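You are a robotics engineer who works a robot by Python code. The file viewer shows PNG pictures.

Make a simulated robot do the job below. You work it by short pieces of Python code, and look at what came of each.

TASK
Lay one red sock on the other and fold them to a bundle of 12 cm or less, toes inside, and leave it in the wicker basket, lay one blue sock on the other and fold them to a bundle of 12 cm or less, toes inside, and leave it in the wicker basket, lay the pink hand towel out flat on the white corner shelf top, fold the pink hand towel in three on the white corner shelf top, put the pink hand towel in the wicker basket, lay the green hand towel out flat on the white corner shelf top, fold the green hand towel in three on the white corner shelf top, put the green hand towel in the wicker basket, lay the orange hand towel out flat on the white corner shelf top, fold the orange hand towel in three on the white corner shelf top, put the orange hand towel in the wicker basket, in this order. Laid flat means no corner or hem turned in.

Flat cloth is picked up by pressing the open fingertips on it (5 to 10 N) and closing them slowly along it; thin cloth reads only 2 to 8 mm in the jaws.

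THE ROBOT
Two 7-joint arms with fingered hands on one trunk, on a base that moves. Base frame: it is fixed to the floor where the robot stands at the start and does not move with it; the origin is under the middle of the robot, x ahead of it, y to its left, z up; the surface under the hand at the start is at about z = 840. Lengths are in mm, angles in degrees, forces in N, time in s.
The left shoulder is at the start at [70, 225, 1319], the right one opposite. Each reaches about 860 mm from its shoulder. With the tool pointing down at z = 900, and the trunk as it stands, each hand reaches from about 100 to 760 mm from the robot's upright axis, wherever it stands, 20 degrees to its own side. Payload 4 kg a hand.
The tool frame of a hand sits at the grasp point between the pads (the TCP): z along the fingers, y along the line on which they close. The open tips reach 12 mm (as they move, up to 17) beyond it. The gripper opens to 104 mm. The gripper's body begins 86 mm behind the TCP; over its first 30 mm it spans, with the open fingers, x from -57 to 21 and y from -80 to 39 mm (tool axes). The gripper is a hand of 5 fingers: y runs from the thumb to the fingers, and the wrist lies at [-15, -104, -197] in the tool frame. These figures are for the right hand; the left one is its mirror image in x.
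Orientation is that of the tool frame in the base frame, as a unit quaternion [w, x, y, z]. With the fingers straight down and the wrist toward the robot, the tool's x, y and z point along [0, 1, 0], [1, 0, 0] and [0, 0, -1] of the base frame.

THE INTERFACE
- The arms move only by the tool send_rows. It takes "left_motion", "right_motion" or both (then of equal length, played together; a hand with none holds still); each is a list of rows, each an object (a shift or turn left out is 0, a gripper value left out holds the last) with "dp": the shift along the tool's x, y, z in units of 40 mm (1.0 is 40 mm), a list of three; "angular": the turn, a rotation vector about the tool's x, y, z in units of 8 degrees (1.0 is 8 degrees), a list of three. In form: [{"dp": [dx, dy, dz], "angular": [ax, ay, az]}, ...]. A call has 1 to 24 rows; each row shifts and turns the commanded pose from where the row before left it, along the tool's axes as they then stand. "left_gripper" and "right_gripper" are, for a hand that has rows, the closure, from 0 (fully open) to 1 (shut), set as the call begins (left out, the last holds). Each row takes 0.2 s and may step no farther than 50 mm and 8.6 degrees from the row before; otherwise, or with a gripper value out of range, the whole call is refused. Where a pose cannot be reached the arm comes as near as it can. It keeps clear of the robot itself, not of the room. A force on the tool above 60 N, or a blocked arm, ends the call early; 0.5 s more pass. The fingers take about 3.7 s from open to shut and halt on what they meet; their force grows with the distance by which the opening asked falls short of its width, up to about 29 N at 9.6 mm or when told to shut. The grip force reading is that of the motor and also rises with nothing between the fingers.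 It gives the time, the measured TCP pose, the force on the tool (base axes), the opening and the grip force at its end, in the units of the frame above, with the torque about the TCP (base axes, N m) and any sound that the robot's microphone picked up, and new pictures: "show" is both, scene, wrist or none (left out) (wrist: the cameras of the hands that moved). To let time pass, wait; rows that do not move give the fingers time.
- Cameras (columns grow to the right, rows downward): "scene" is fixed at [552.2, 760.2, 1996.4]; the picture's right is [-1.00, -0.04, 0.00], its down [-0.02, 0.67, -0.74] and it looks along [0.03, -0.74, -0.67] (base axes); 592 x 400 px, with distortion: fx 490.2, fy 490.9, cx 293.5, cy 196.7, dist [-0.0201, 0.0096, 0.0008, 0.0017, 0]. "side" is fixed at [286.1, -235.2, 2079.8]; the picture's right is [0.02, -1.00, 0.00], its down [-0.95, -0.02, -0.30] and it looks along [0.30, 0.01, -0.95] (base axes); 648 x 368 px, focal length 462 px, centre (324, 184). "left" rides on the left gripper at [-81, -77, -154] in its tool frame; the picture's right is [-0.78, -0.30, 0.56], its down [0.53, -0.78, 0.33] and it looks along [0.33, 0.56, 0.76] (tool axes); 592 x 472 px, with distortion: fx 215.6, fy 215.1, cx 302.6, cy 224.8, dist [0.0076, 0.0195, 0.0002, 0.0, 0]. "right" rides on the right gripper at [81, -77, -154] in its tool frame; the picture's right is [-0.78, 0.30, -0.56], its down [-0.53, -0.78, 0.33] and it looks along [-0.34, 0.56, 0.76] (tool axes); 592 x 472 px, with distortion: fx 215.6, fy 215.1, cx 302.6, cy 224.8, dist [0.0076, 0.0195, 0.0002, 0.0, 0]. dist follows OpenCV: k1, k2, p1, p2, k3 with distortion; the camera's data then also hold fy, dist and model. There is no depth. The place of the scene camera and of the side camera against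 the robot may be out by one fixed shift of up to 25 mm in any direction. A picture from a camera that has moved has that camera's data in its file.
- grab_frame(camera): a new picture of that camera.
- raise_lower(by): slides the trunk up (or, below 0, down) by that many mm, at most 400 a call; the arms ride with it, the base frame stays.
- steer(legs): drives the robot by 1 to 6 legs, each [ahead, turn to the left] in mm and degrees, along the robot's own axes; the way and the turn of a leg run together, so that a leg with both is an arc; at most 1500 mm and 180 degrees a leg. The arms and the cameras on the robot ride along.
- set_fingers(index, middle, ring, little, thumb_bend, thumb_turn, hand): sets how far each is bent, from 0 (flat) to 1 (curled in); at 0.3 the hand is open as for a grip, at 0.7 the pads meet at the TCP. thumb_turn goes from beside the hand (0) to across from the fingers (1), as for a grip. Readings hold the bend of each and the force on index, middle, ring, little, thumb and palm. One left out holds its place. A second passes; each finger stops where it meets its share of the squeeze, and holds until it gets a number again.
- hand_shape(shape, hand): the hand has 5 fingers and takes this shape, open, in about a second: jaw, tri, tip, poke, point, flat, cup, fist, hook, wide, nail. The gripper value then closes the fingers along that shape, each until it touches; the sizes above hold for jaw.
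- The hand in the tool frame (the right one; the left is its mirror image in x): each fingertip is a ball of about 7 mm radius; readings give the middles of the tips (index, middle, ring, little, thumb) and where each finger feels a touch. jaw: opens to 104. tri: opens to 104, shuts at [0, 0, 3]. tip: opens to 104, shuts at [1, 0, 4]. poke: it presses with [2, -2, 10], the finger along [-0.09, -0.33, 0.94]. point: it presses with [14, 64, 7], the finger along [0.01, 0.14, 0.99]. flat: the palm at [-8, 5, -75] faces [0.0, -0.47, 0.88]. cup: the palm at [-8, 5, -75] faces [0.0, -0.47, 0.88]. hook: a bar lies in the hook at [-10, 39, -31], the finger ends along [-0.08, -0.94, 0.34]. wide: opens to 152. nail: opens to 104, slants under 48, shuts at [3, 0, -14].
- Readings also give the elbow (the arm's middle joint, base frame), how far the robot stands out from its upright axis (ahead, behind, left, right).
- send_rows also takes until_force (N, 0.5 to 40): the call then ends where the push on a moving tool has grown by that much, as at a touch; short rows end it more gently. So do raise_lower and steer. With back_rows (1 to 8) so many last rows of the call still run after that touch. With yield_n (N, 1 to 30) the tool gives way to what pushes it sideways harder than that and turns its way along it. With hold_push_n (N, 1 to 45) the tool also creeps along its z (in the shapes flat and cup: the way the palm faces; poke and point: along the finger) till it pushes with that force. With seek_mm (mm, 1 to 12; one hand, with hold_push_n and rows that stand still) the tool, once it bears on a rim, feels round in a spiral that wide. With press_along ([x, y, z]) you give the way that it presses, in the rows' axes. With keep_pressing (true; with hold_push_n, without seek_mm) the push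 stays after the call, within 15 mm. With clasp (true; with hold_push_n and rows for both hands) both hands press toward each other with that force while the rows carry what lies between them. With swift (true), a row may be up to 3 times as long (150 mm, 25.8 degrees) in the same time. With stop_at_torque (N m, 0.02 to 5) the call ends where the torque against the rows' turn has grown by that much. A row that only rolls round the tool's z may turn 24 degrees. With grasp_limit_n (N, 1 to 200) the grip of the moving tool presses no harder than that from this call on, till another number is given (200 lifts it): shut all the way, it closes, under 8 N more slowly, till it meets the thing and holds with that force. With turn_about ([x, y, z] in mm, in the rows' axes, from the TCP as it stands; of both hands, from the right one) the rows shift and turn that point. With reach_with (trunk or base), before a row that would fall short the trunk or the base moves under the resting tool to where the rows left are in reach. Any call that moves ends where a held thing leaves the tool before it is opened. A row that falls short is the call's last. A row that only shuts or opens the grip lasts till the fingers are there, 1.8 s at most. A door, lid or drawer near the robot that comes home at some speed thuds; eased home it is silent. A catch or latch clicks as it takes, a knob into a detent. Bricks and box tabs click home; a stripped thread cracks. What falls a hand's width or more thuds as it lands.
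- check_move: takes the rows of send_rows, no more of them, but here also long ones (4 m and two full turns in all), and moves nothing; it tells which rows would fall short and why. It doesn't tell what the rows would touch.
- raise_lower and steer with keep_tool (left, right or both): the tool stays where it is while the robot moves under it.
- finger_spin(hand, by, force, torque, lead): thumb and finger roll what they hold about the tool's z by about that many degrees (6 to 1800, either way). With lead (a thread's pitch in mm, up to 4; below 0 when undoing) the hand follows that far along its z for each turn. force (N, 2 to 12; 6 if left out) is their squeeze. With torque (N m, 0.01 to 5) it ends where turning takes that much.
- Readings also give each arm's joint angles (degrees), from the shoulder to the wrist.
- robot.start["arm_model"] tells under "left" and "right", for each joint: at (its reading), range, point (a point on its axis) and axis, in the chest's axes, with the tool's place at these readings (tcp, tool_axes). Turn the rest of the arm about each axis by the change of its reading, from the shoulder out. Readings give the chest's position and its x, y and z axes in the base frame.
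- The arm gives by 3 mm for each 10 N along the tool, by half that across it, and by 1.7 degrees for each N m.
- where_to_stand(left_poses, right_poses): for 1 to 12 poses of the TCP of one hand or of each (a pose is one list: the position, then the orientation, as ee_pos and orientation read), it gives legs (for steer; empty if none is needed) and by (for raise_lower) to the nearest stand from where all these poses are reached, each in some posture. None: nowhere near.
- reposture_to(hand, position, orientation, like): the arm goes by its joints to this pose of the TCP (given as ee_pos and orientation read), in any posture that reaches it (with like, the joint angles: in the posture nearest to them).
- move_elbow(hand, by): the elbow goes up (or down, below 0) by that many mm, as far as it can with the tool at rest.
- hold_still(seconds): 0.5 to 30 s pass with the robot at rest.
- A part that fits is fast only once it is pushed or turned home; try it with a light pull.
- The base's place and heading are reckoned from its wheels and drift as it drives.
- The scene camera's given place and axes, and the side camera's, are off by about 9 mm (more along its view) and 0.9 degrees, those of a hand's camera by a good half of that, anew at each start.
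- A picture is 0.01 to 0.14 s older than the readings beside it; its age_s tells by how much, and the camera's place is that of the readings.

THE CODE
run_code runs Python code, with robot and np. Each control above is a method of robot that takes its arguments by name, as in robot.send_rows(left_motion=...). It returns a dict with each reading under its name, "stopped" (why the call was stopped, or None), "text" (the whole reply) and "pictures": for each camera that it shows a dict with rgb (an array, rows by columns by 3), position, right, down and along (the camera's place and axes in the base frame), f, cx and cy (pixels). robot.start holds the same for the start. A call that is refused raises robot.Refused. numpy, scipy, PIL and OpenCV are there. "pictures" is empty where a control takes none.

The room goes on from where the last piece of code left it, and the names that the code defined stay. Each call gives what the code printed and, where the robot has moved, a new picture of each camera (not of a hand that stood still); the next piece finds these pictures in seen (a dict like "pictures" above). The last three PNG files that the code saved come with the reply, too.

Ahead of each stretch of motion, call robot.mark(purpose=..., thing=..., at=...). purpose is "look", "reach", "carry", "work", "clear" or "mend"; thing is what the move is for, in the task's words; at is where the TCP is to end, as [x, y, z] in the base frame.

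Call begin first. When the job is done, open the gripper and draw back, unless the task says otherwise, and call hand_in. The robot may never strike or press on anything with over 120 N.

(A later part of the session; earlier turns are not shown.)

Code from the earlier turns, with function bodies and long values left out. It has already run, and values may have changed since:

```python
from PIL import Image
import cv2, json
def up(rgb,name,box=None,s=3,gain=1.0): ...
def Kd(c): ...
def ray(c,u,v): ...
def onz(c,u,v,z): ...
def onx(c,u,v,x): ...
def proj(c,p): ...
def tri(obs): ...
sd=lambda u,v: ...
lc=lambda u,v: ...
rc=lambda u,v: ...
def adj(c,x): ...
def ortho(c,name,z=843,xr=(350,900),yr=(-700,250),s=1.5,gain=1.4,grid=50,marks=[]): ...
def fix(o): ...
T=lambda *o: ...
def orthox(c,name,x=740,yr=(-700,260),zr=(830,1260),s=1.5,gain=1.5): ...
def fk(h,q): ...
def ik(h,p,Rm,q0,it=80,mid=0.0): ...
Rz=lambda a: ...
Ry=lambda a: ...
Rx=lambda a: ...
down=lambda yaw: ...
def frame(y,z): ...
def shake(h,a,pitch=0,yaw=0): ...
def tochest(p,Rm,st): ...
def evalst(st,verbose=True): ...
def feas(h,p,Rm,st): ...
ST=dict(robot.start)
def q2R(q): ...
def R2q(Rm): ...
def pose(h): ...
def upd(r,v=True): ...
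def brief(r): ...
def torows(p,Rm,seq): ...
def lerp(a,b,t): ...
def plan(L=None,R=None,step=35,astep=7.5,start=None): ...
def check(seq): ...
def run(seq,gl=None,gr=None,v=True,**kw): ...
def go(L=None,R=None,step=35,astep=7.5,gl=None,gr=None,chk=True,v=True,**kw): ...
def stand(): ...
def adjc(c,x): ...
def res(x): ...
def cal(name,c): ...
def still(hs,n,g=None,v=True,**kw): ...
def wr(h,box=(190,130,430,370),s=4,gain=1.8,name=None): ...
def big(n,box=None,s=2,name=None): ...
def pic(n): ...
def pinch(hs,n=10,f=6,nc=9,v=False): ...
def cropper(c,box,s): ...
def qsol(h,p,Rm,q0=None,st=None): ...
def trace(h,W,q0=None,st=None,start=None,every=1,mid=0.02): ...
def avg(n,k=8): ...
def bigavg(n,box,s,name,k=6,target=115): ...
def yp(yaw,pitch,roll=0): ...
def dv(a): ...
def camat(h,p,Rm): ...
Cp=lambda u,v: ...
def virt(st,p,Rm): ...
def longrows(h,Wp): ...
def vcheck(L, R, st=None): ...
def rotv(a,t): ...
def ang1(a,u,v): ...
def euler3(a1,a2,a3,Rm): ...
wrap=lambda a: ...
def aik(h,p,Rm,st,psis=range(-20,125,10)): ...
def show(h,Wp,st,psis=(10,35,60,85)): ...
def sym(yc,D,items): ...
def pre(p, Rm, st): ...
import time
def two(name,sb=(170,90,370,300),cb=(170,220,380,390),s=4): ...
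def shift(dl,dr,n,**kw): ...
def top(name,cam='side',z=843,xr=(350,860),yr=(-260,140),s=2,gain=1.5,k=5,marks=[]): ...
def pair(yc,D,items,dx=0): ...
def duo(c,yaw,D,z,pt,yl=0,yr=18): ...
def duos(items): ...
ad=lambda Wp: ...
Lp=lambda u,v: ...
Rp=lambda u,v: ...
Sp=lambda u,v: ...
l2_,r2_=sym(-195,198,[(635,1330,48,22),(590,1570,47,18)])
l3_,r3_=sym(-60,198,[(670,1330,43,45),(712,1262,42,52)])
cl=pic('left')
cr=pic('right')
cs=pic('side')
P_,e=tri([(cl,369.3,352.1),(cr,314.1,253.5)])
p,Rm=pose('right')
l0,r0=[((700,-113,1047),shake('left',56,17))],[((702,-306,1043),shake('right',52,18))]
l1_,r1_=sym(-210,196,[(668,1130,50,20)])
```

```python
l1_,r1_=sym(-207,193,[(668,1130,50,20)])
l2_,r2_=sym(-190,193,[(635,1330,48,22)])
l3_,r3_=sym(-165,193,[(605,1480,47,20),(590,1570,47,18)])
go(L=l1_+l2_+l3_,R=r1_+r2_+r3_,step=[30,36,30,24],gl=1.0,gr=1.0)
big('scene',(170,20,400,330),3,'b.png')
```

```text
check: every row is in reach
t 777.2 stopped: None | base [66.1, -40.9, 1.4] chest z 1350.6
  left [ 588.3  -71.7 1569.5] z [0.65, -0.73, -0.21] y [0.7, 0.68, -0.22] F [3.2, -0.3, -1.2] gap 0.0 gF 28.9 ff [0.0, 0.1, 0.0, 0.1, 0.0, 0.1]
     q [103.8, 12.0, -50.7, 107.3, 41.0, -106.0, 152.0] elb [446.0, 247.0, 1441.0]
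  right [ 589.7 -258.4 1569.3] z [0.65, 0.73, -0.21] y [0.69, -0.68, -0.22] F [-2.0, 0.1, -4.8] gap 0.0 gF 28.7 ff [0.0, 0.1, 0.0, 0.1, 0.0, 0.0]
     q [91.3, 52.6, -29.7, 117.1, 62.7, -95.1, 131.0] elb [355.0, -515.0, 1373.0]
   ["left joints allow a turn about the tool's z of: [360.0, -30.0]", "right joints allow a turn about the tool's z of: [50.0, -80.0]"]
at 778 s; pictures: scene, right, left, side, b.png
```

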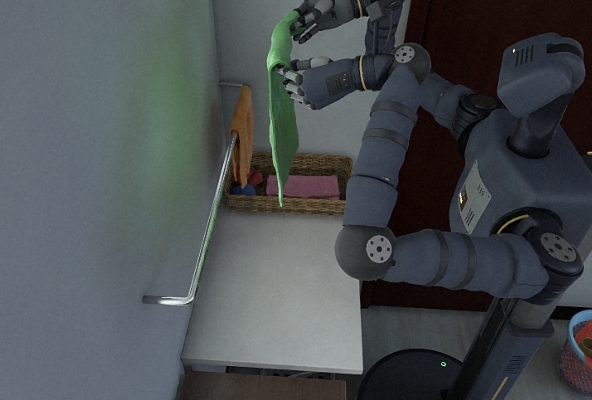

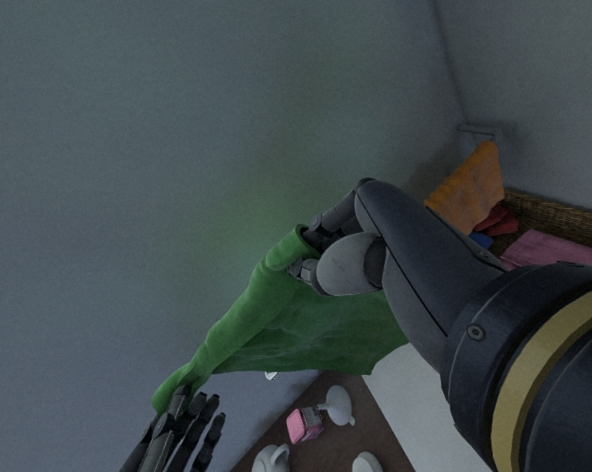

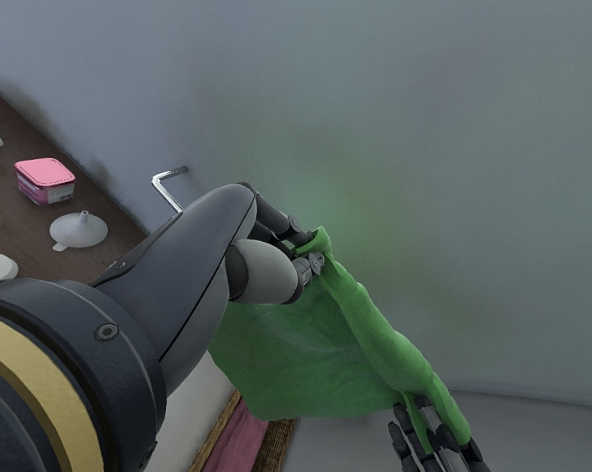

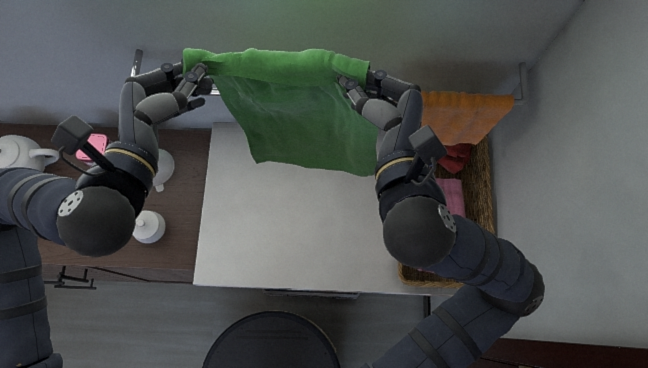

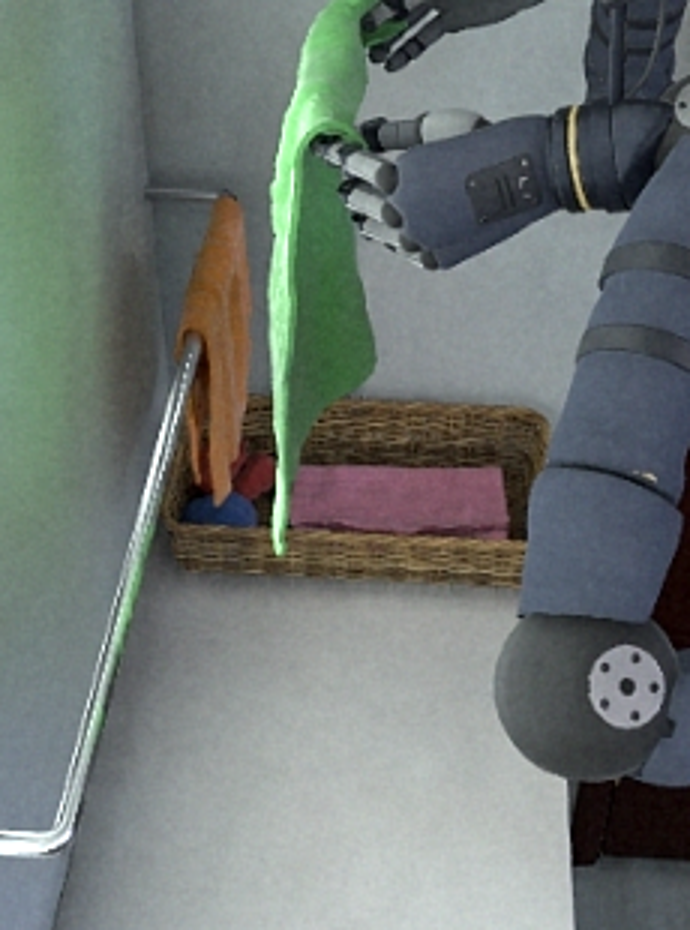

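```python
l2_,r2_=sym(-115,181,[(625,1430,45,32)])
l3_,r3_=sym(-62,182,[(670,1330,43,45),(706,1272,42,52)])
go(L=l2_+l3_,R=r2_+r3_,step=[34,26,16],gl=1.0,gr=1.0)
time.sleep(1.0)
cs=pic('side');cc=pic('scene')
Image.fromarray(np.hstack([cv2.resize(cs['rgb'][70:200,170:330],None,fx=4,fy=4,interpolation=cv2.INTER_CUBIC),cv2.resize(cc['rgb'][230:360,190:290],None,fx=4,fy=4,interpolation=cv2.INTER_CUBIC)])).point(lambda v:min(255,int(v*1.5))).save('a.png')
```

```text
check: every row is in reach
t 785.6 stopped: None | base [66.1, -40.9, 1.4] chest z 1350.7
  left [ 706.5   29.2 1272.7] z [0.46, -0.67, -0.58] y [0.41, 0.74, -0.53] F [1.2, 0.7, -0.9] gap 0.0 gF 29.4 ff [0.1, 0.1, 0.0, 0.0, 0.0, 0.0]
     q [75.1, 25.7, -55.1, 98.8, 47.9, -95.0, 143.6] elb [428.0, 322.0, 1284.0]
  right [ 706.5 -154.7 1272.5] z [0.46, 0.67, -0.59] y [0.41, -0.75, -0.53] F [0.1, -2.3, -2.7] gap 0.0 gF 28.8 ff [0.1, 0.0, 0.0, 0.0, 0.0, 0.0]
     q [73.0, 35.6, -51.8, 103.0, 51.3, -94.3, 140.8] elb [415.0, -437.0, 1281.0]
   ["left joints allow a turn about the tool's z of: [360.0, -50.0]", "right joints allow a turn about the tool's z of: [50.0, -360.0]"]
at 787 s; pictures: scene, right, left, side, a.png
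```

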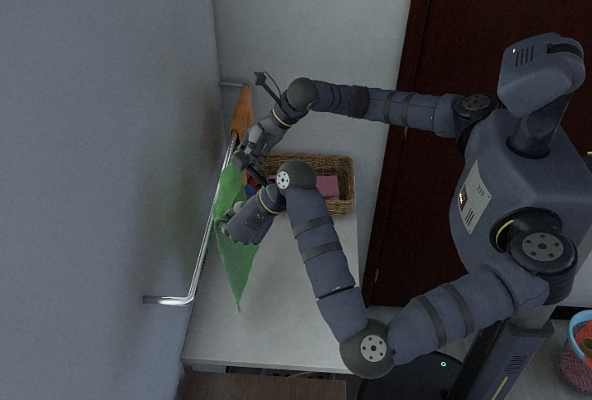

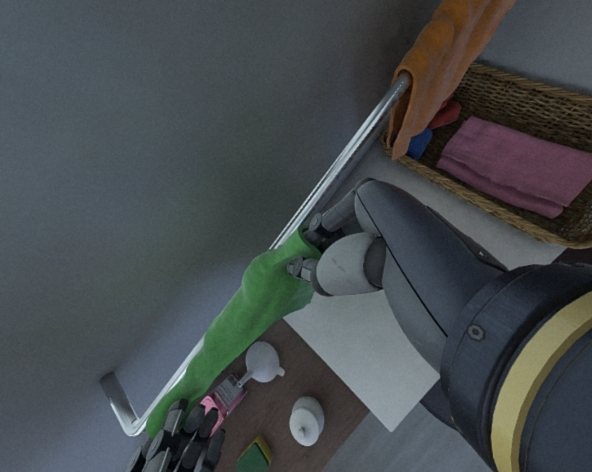

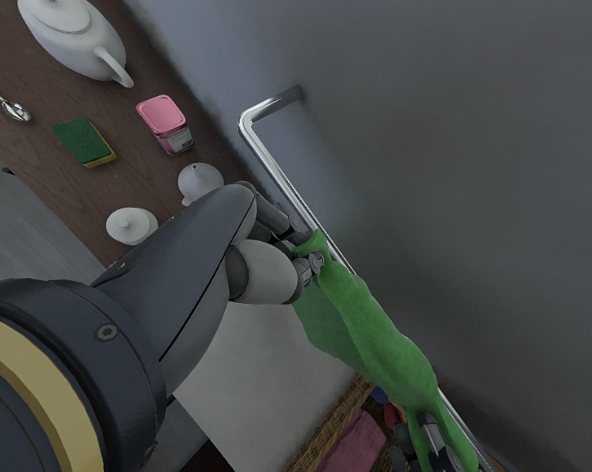

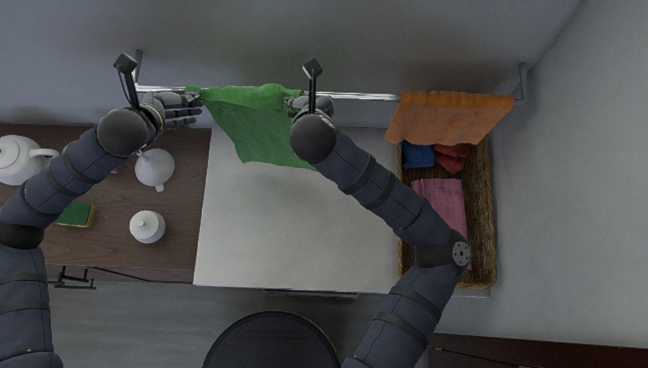

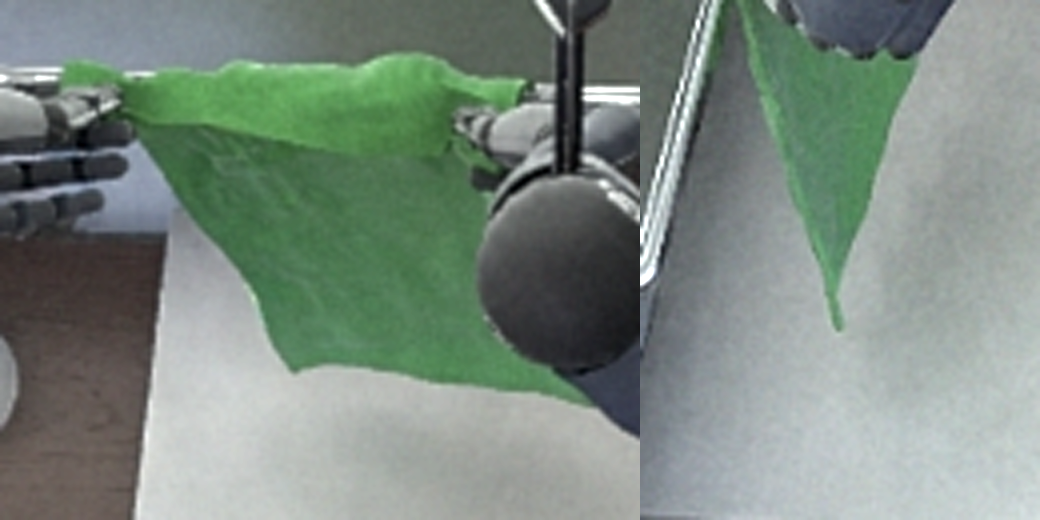

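```python
print(tri([(cs,170+295/4-.4,70+375/4-.4),(cc,190+(841-640)/4-.4,230+332/4-.4)]))
print(ST['left_fingertips'],ST['left_bend'],ST['right_fingertips'])
bigavg('left',(260,190,400,330),7,'a.png',3)
bigavg('right',(110,200,350,472),3.6,'b.png',3)
bigavg('scene',(190,130,300,330),5,'c.png',4)
```

```text
(array([708.9,  -4. , 886.5]), [1.2, 1.2])
[[-6.6, 13.7, 7.1], [10.7, -6.8, 0.7], [27.4, -0.1, -0.1], [42.4, 1.7, -11.7], [-5.7, 2.4, -0.1]] [0.59, 0.74, 0.72, 0.72, 0.76, 1.0] [[7.3, 4.9, 5.0], [-13.2, 3.3, 3.8], [-28.1, -1.5, 1.2], [-42.8, 1.9, -11.8], [0.0, -5.2, 3.0]]
at 787 s; pictures: a.png, b.png, c.png
```

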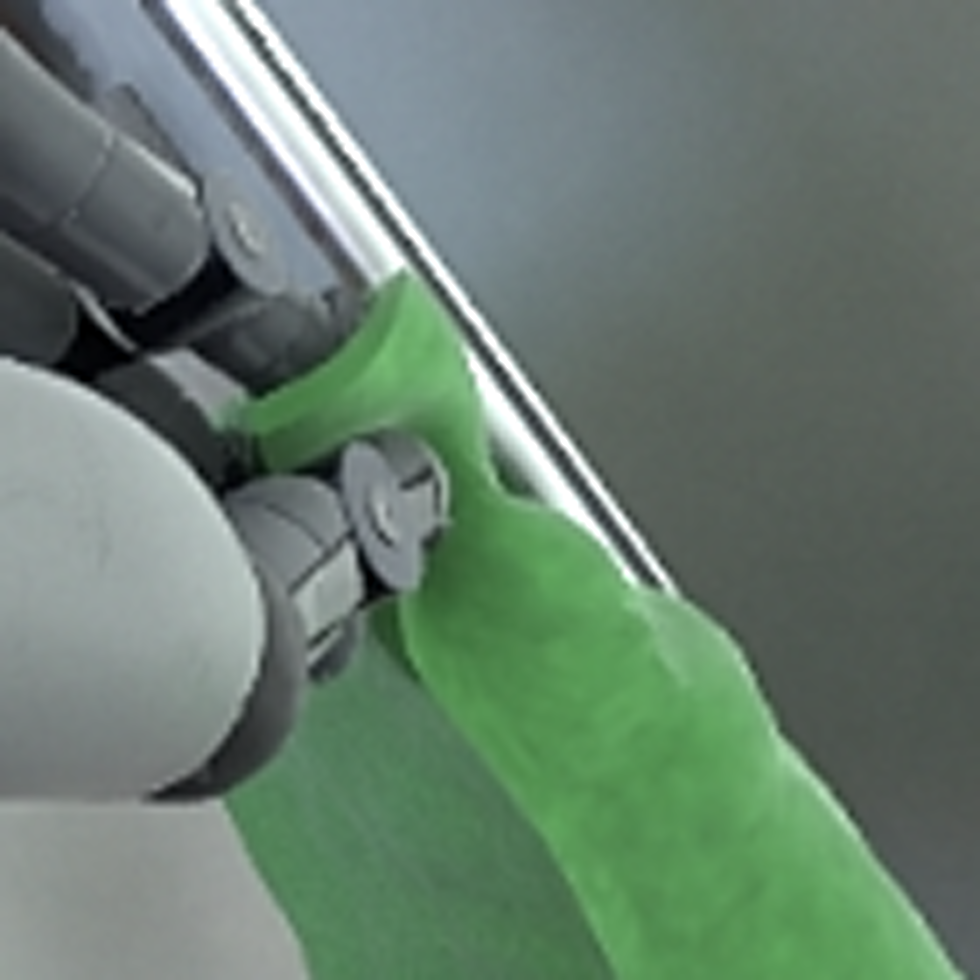

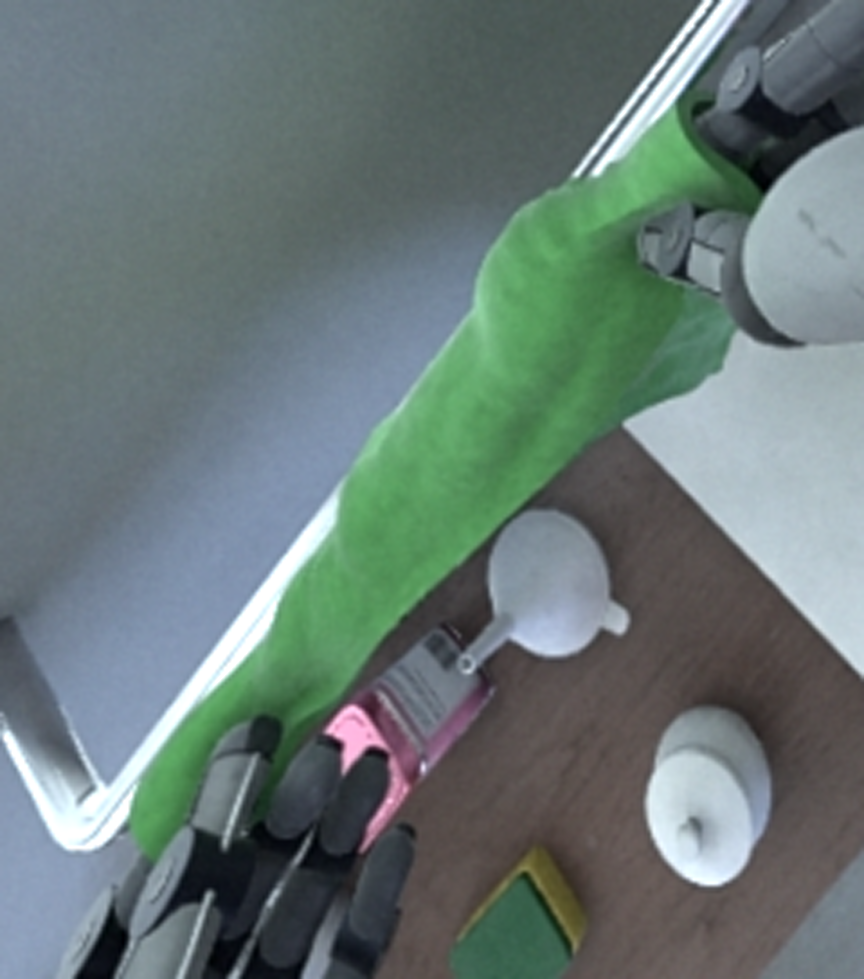

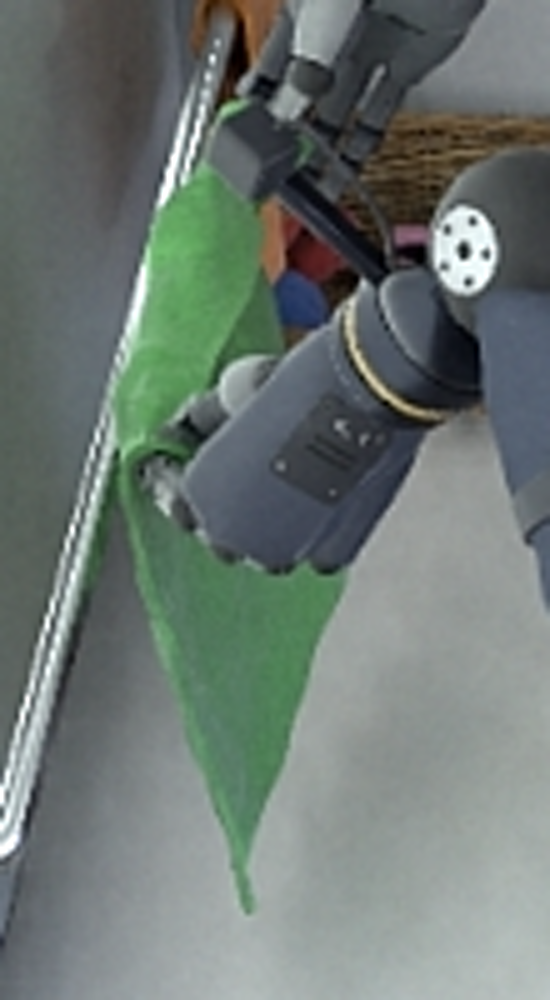

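```python
upd(robot.hold_still(seconds=1.0),False)
cs=pic('side');cc=pic('scene')
Image.fromarray(np.hstack([cv2.resize(cs['rgb'][70:200,170:370],None,fx=4,fy=4,interpolation=cv2.INTER_CUBIC),cv2.resize(cc['rgb'][230:360,190:290],None,fx=4,fy=4,interpolation=cv2.INTER_CUBIC)])).point(lambda v:min(255,int(v*1.5))).save('a.png')
```

```text
at 788 s; pictures: scene, side, a.png
```

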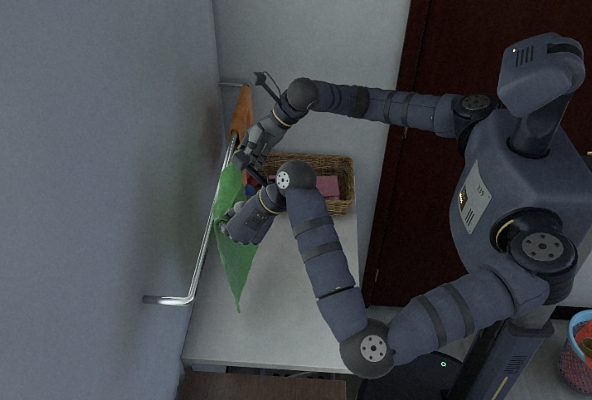

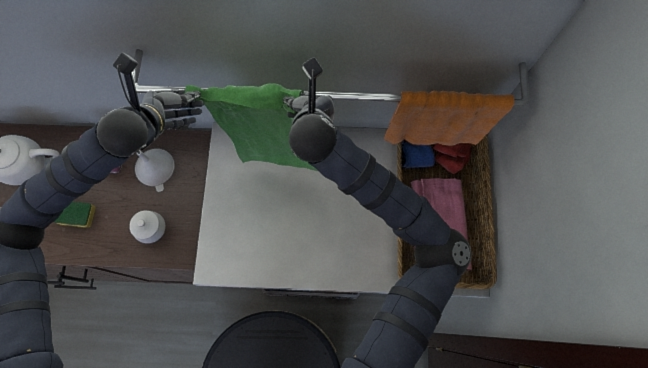

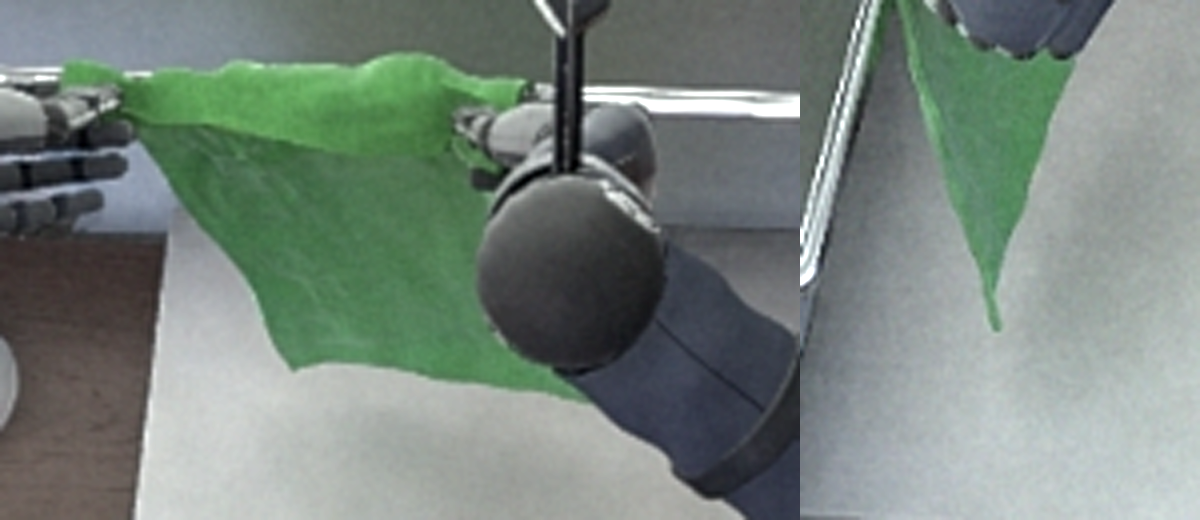

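```python
robot.mark(purpose='work',thing='green hand towel',at=[320,30,880])
def sym2(yc,D,items):
    L=[((x+dx,yc+D/2,z+dz),shake('left',a,pt)) for x,z,a,pt,dx,dz in items]
    R_=[((x,yc-D/2,z),shake('right',a,pt)) for x,z,a,pt,dx,dz in items]
    return L,R_
l_,r_=sym2(-62,181,[(716,1250,42,52,-8,26)])
go(L=l_,R=r_,step=12,gl=1.0,gr=1.0,v=False)
cs=pic('side');cc=pic('scene')
Image.fromarray(np.hstack([cv2.resize(cs['rgb'][70:200,170:370],None,fx=4,fy=4,interpolation=cv2.INTER_CUBIC),cv2.resize(cc['rgb'][230:360,190:290],None,fx=4,fy=4,interpolation=cv2.INTER_CUBIC)])).point(lambda v:min(255,int(v*1.5))).save('a.png')
```

```text
check: every row is in reach
at 790 s; pictures: scene, right, left, side, a.png
```

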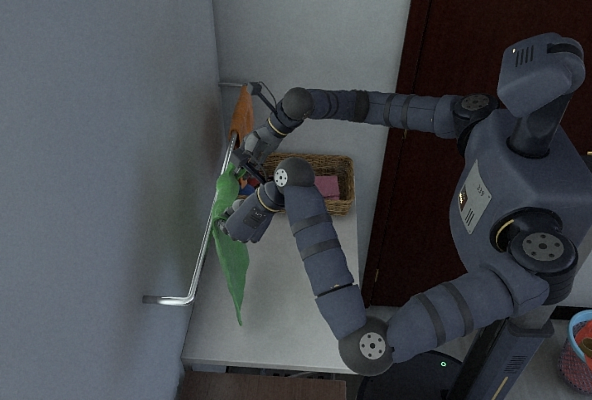

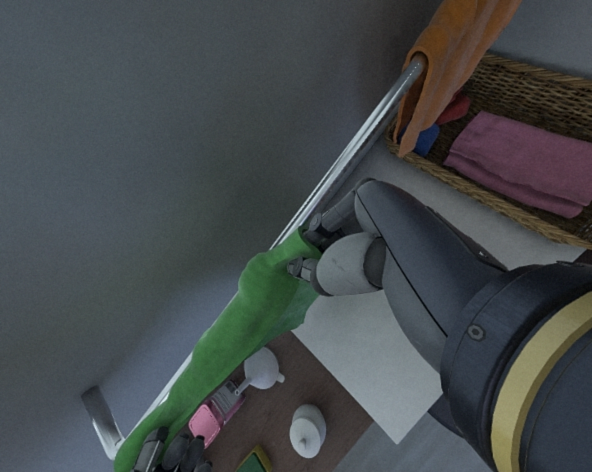

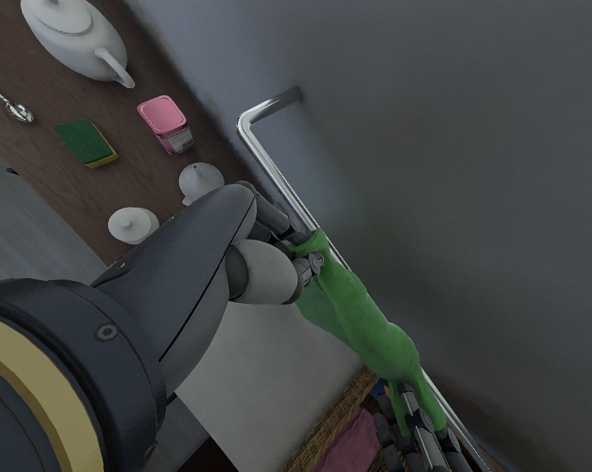

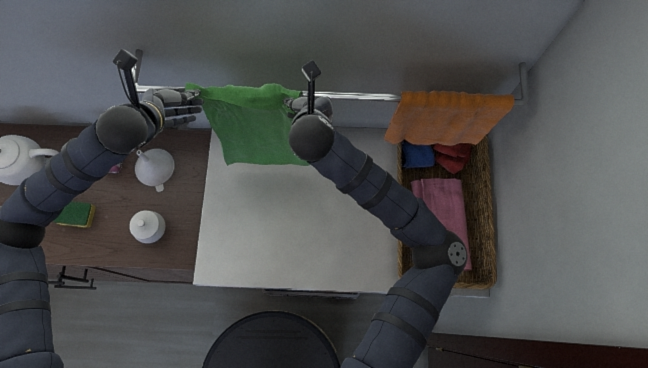

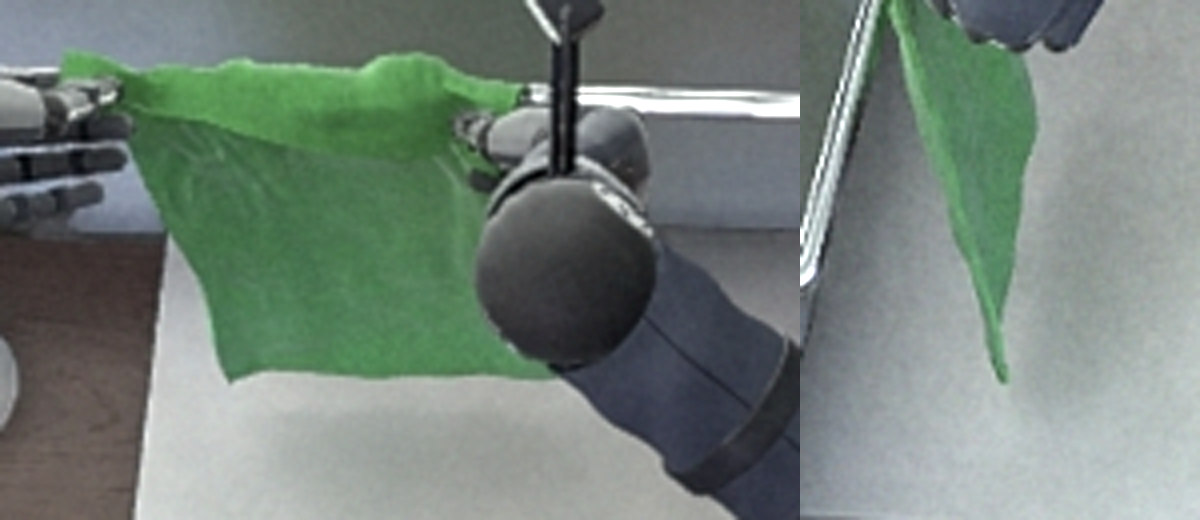

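```python
print(pose('left'),pose('right'),stand())
two('a')
```

```text
<lambda> (yaw)
(array([ 708.6,   28.1, 1276.6]), array([[-0.8,  0.4,  0.5],
       [-0. ,  0.7, -0.7],
       [-0.6, -0.5, -0.6]])) (array([ 716.4, -152.4, 1249.6]), array([[ 0.8,  0.4,  0.5],
       [-0. , -0.7,  0.7],
       [ 0.6, -0.5, -0.6]])) (66.1, -40.9, 1.4, 1350.7)
at 790 s; pictures: a_side.png, a_scene.png
```

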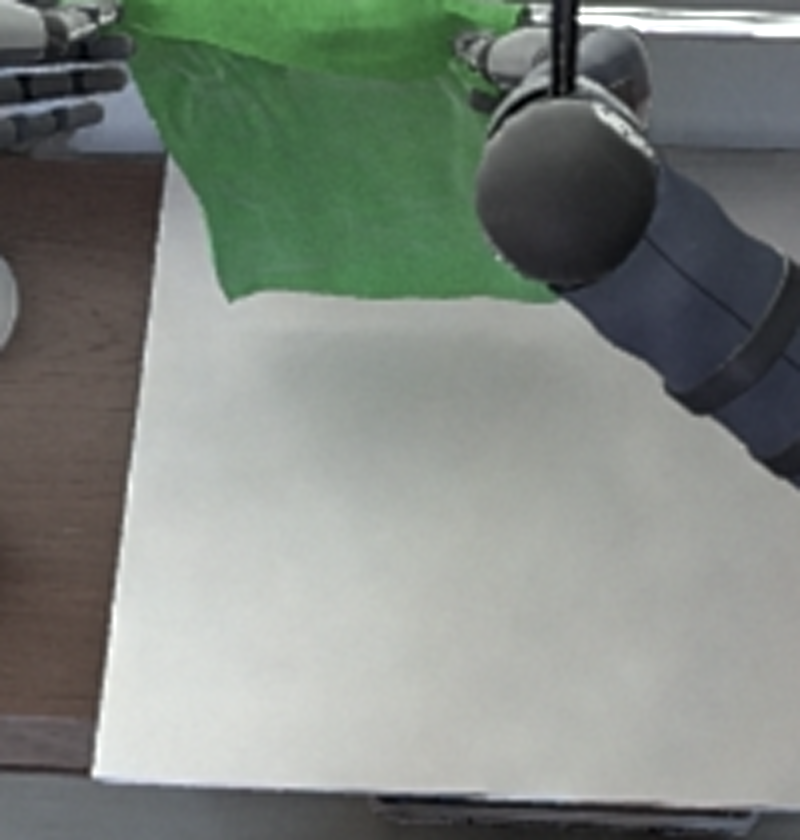

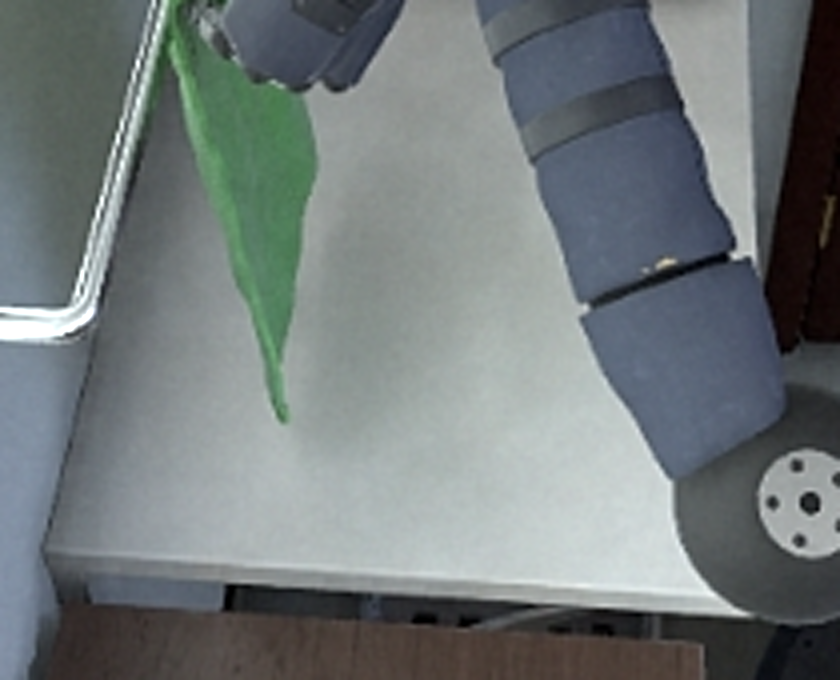

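```python
robot.mark(purpose='work',thing='green hand towel',at=[535,-152,1085])
L,R=sym2(-62,181,[(712,1240,42,52,-7,26),(692,1210,42,53,-6,26),(655,1182,42,55,-7,25),(595,1140,41,58,-9,24),(535,1085,40,61,-12,23)])
print(vcheck(L,R))
go(L=L,R=R,step=[22,38,46,38,30]);two('a')
```

```text
every row is in reach
left fingertips at the last pose, as now bent (base frame): [[536.0, 37.0, 1098.0], [511.0, 26.0, 1106.0], [499.0, 31.0, 1094.0], [481.0, 40.0, 1093.0], [528.0, 32.0, 1109.0]]
right fingertips at the last pose, as now bent (base frame): [[544.0, -153.0, 1082.0], [526.0, -153.0, 1074.0], [510.0, -152.0, 1071.0], [494.0, -162.0, 1071.0], [534.0, -146.0, 1086.0]]
check: every row is in reach
t 791.9 stopped: None | base [66.1, -40.9, 1.4] chest z 1350.1
  left [ 523.1   30.6 1107.3] z [0.37, -0.64, -0.67] y [0.32, 0.77, -0.56] F [0.7, -1.0, -2.3] gap 0.0 gF 28.8 ff [0.0, 0.0, 0.0, 0.0, 0.0, 0.1]
     q [54.0, 35.5, -65.3, 131.9, 39.6, -102.2, 165.7] elb [360.0, 369.0, 1193.0]
  right [ 534.7 -153.4 1085.1] z [0.36, 0.65, -0.67] y [0.32, -0.76, -0.57] F [-1.9, -2.5, -1.9] gap 0.0 gF 29.2 ff [0.1, 0.0, 0.0, 0.1, 0.0, 0.0]
     q [47.9, 47.8, -61.6, 133.2, 39.3, -93.0, 161.2] elb [328.0, -492.0, 1200.0]
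   ["left joints allow a turn about the tool's z of: [130.0, -20.0]", "right joints allow a turn about the tool's z of: [30.0, -110.0]"]
at 794 s; pictures: scene, right, left, side, a_side.png, a_scene.png
```

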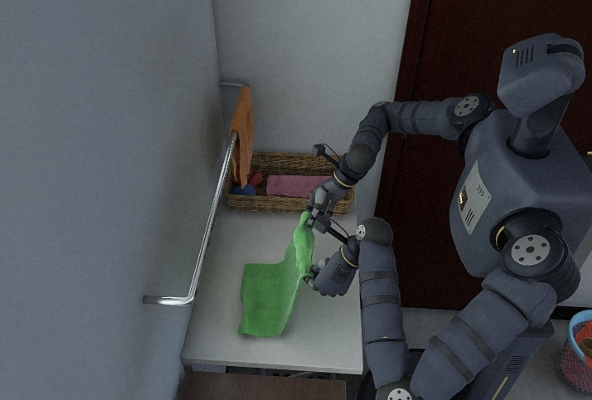

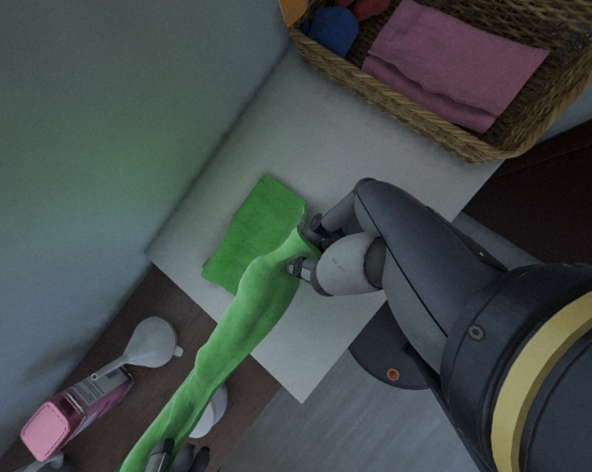

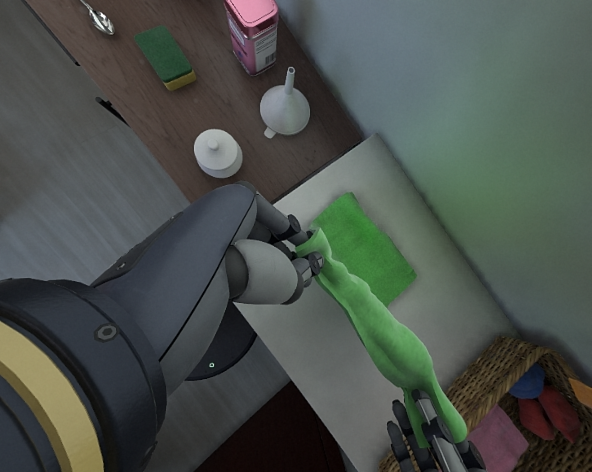

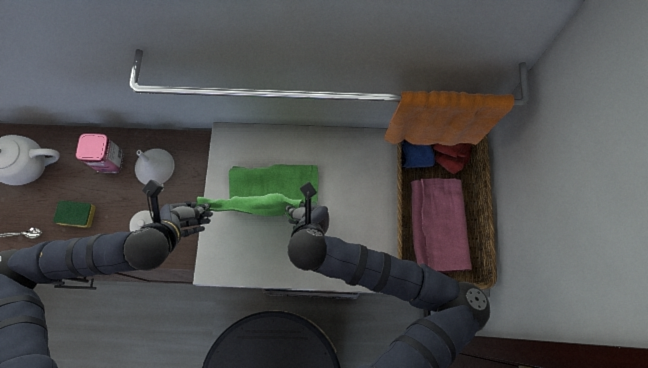

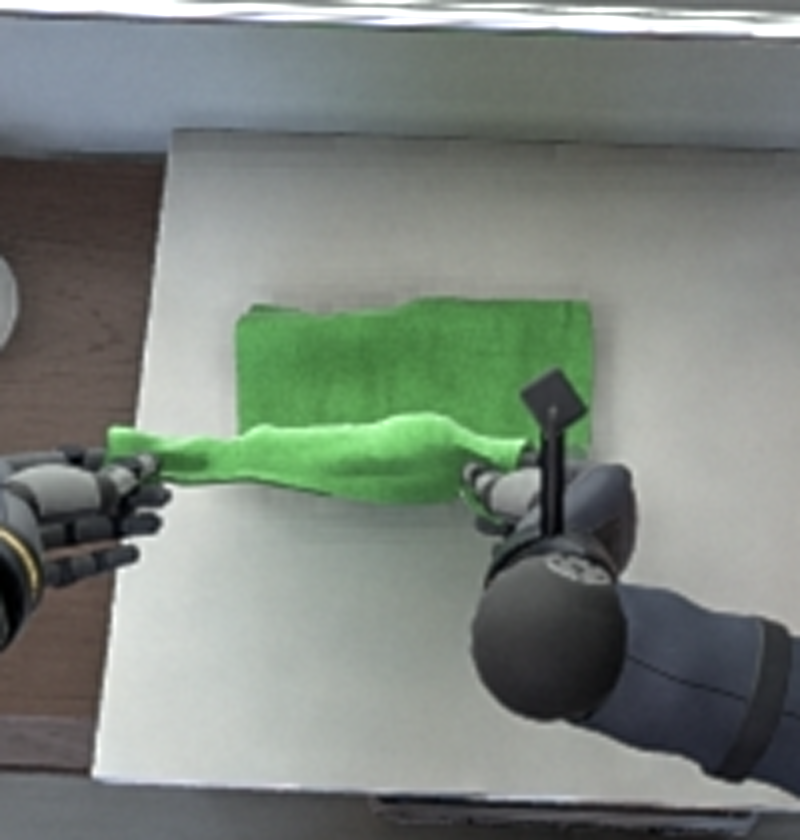

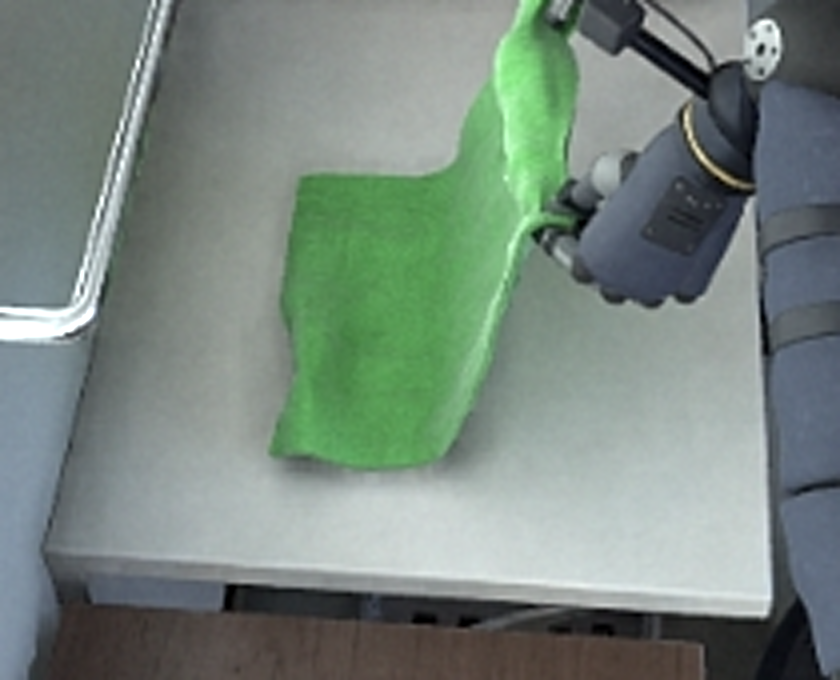

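```python
bigavg('left',(300,175,430,305),7,'l.png')
bigavg('right',(185,165,315,305),7,'r.png')
bigavg('scene',(225,255,305,350),10,'s.png')
```

```text
at 794 s; pictures: l.png, r.png, s.png
```

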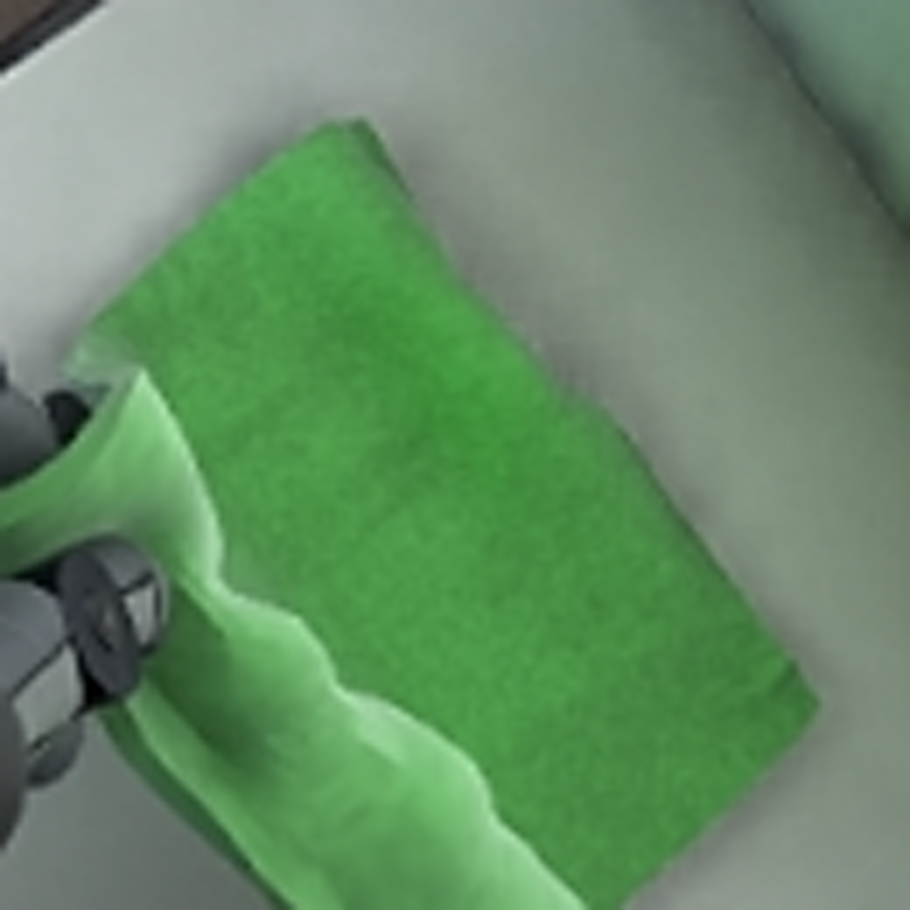

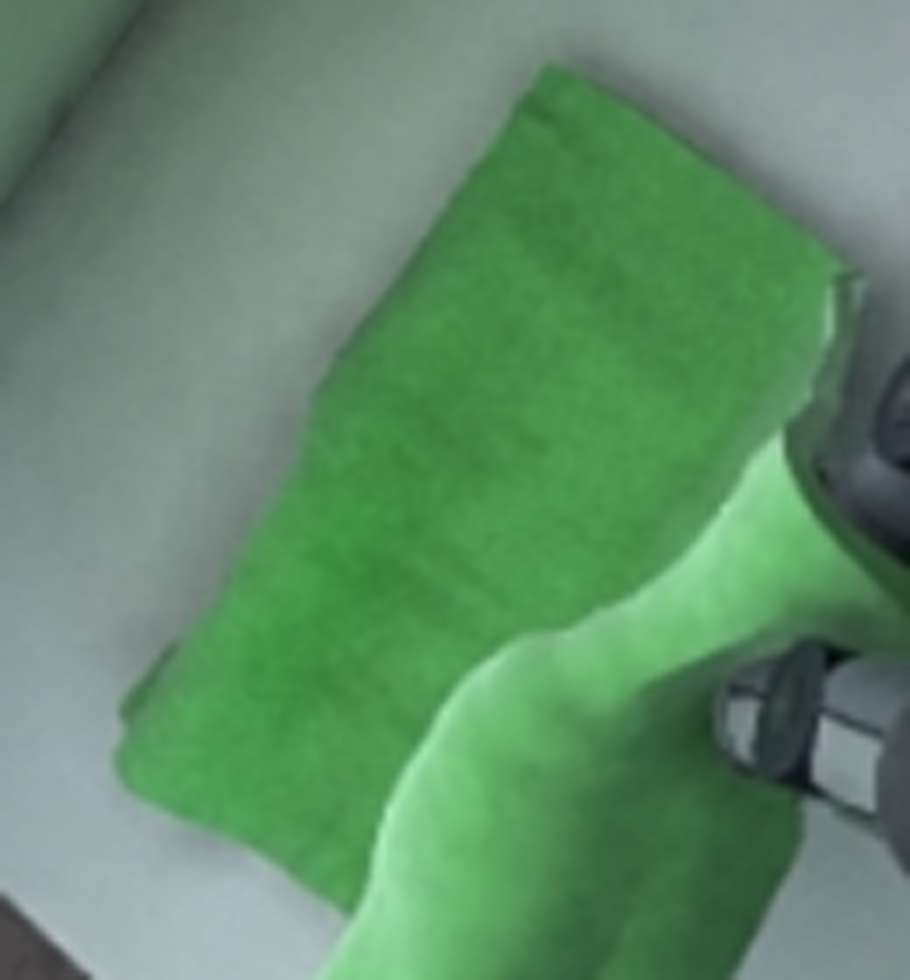

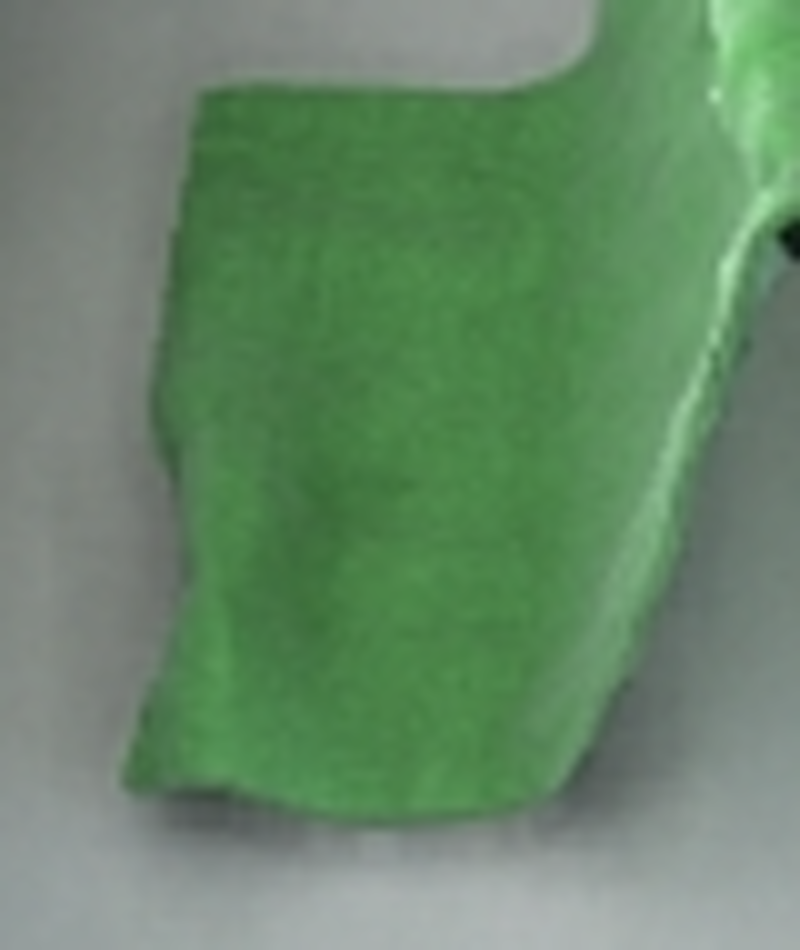

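```python
robot.mark(purpose='work',thing='green hand towel',at=[335,-152,885])
L,R=sym2(-62,181,[(448,1002,40,67,-18,19),(380,932,40,74,-22,13),(335,886,40,78,-25,6)])
print(vcheck(L,R))
go(L=L,R=R,step=[38,36,24]);two('a',sb=(170,110,370,340));bigavg('scene',(225,255,325,350),9,'s.png')
```

```text
every row is in reach
left fingertips at the last pose, as now bent (base frame): [[320.0, 34.0, 879.0], [298.0, 23.0, 894.0], [284.0, 28.0, 886.0], [266.0, 37.0, 890.0], [316.0, 30.0, 892.0]]
right fingertips at the last pose, as now bent (base frame): [[344.0, -152.0, 880.0], [324.0, -151.0, 878.0], [308.0, -150.0, 879.0], [292.0, -161.0, 884.0], [335.0, -145.0, 887.0]]
check: every row is in reach
t 796.1 stopped: None | base [66.1, -40.9, 1.4] chest z 1350.5
  left [310.7  28.6 891.7] z [0.16, -0.65, -0.75] y [0.13, 0.76, -0.63] F [2.1, -0.4, -0.8] gap 0.0 gF 29.0 ff [0.0, 0.0, 0.0, 0.1, 0.0, 0.0]
     q [2.5, 36.4, -66.9, 132.2, 5.5, -91.7, 161.1] elb [149.0, 369.0, 1075.0]
  right [ 335.3 -152.4  885.7] z [0.17, 0.64, -0.75] y [0.13, -0.77, -0.62] F [-1.6, -1.1, -1.7] gap 0.0 gF 29.3 ff [0.0, 0.0, 0.1, 0.1, 0.1, 0.0]
     q [-6.8, 42.0, -51.9, 132.8, 8.6, -85.9, 153.5] elb [129.0, -472.0, 1095.0]
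   ["left joints allow a turn about the tool's z of: [220.0, -60.0]", "right joints allow a turn about the tool's z of: [60.0, -210.0]"]
at 796 s; pictures: scene, right, left, side, a_side.png, a_scene.png, s.png
```

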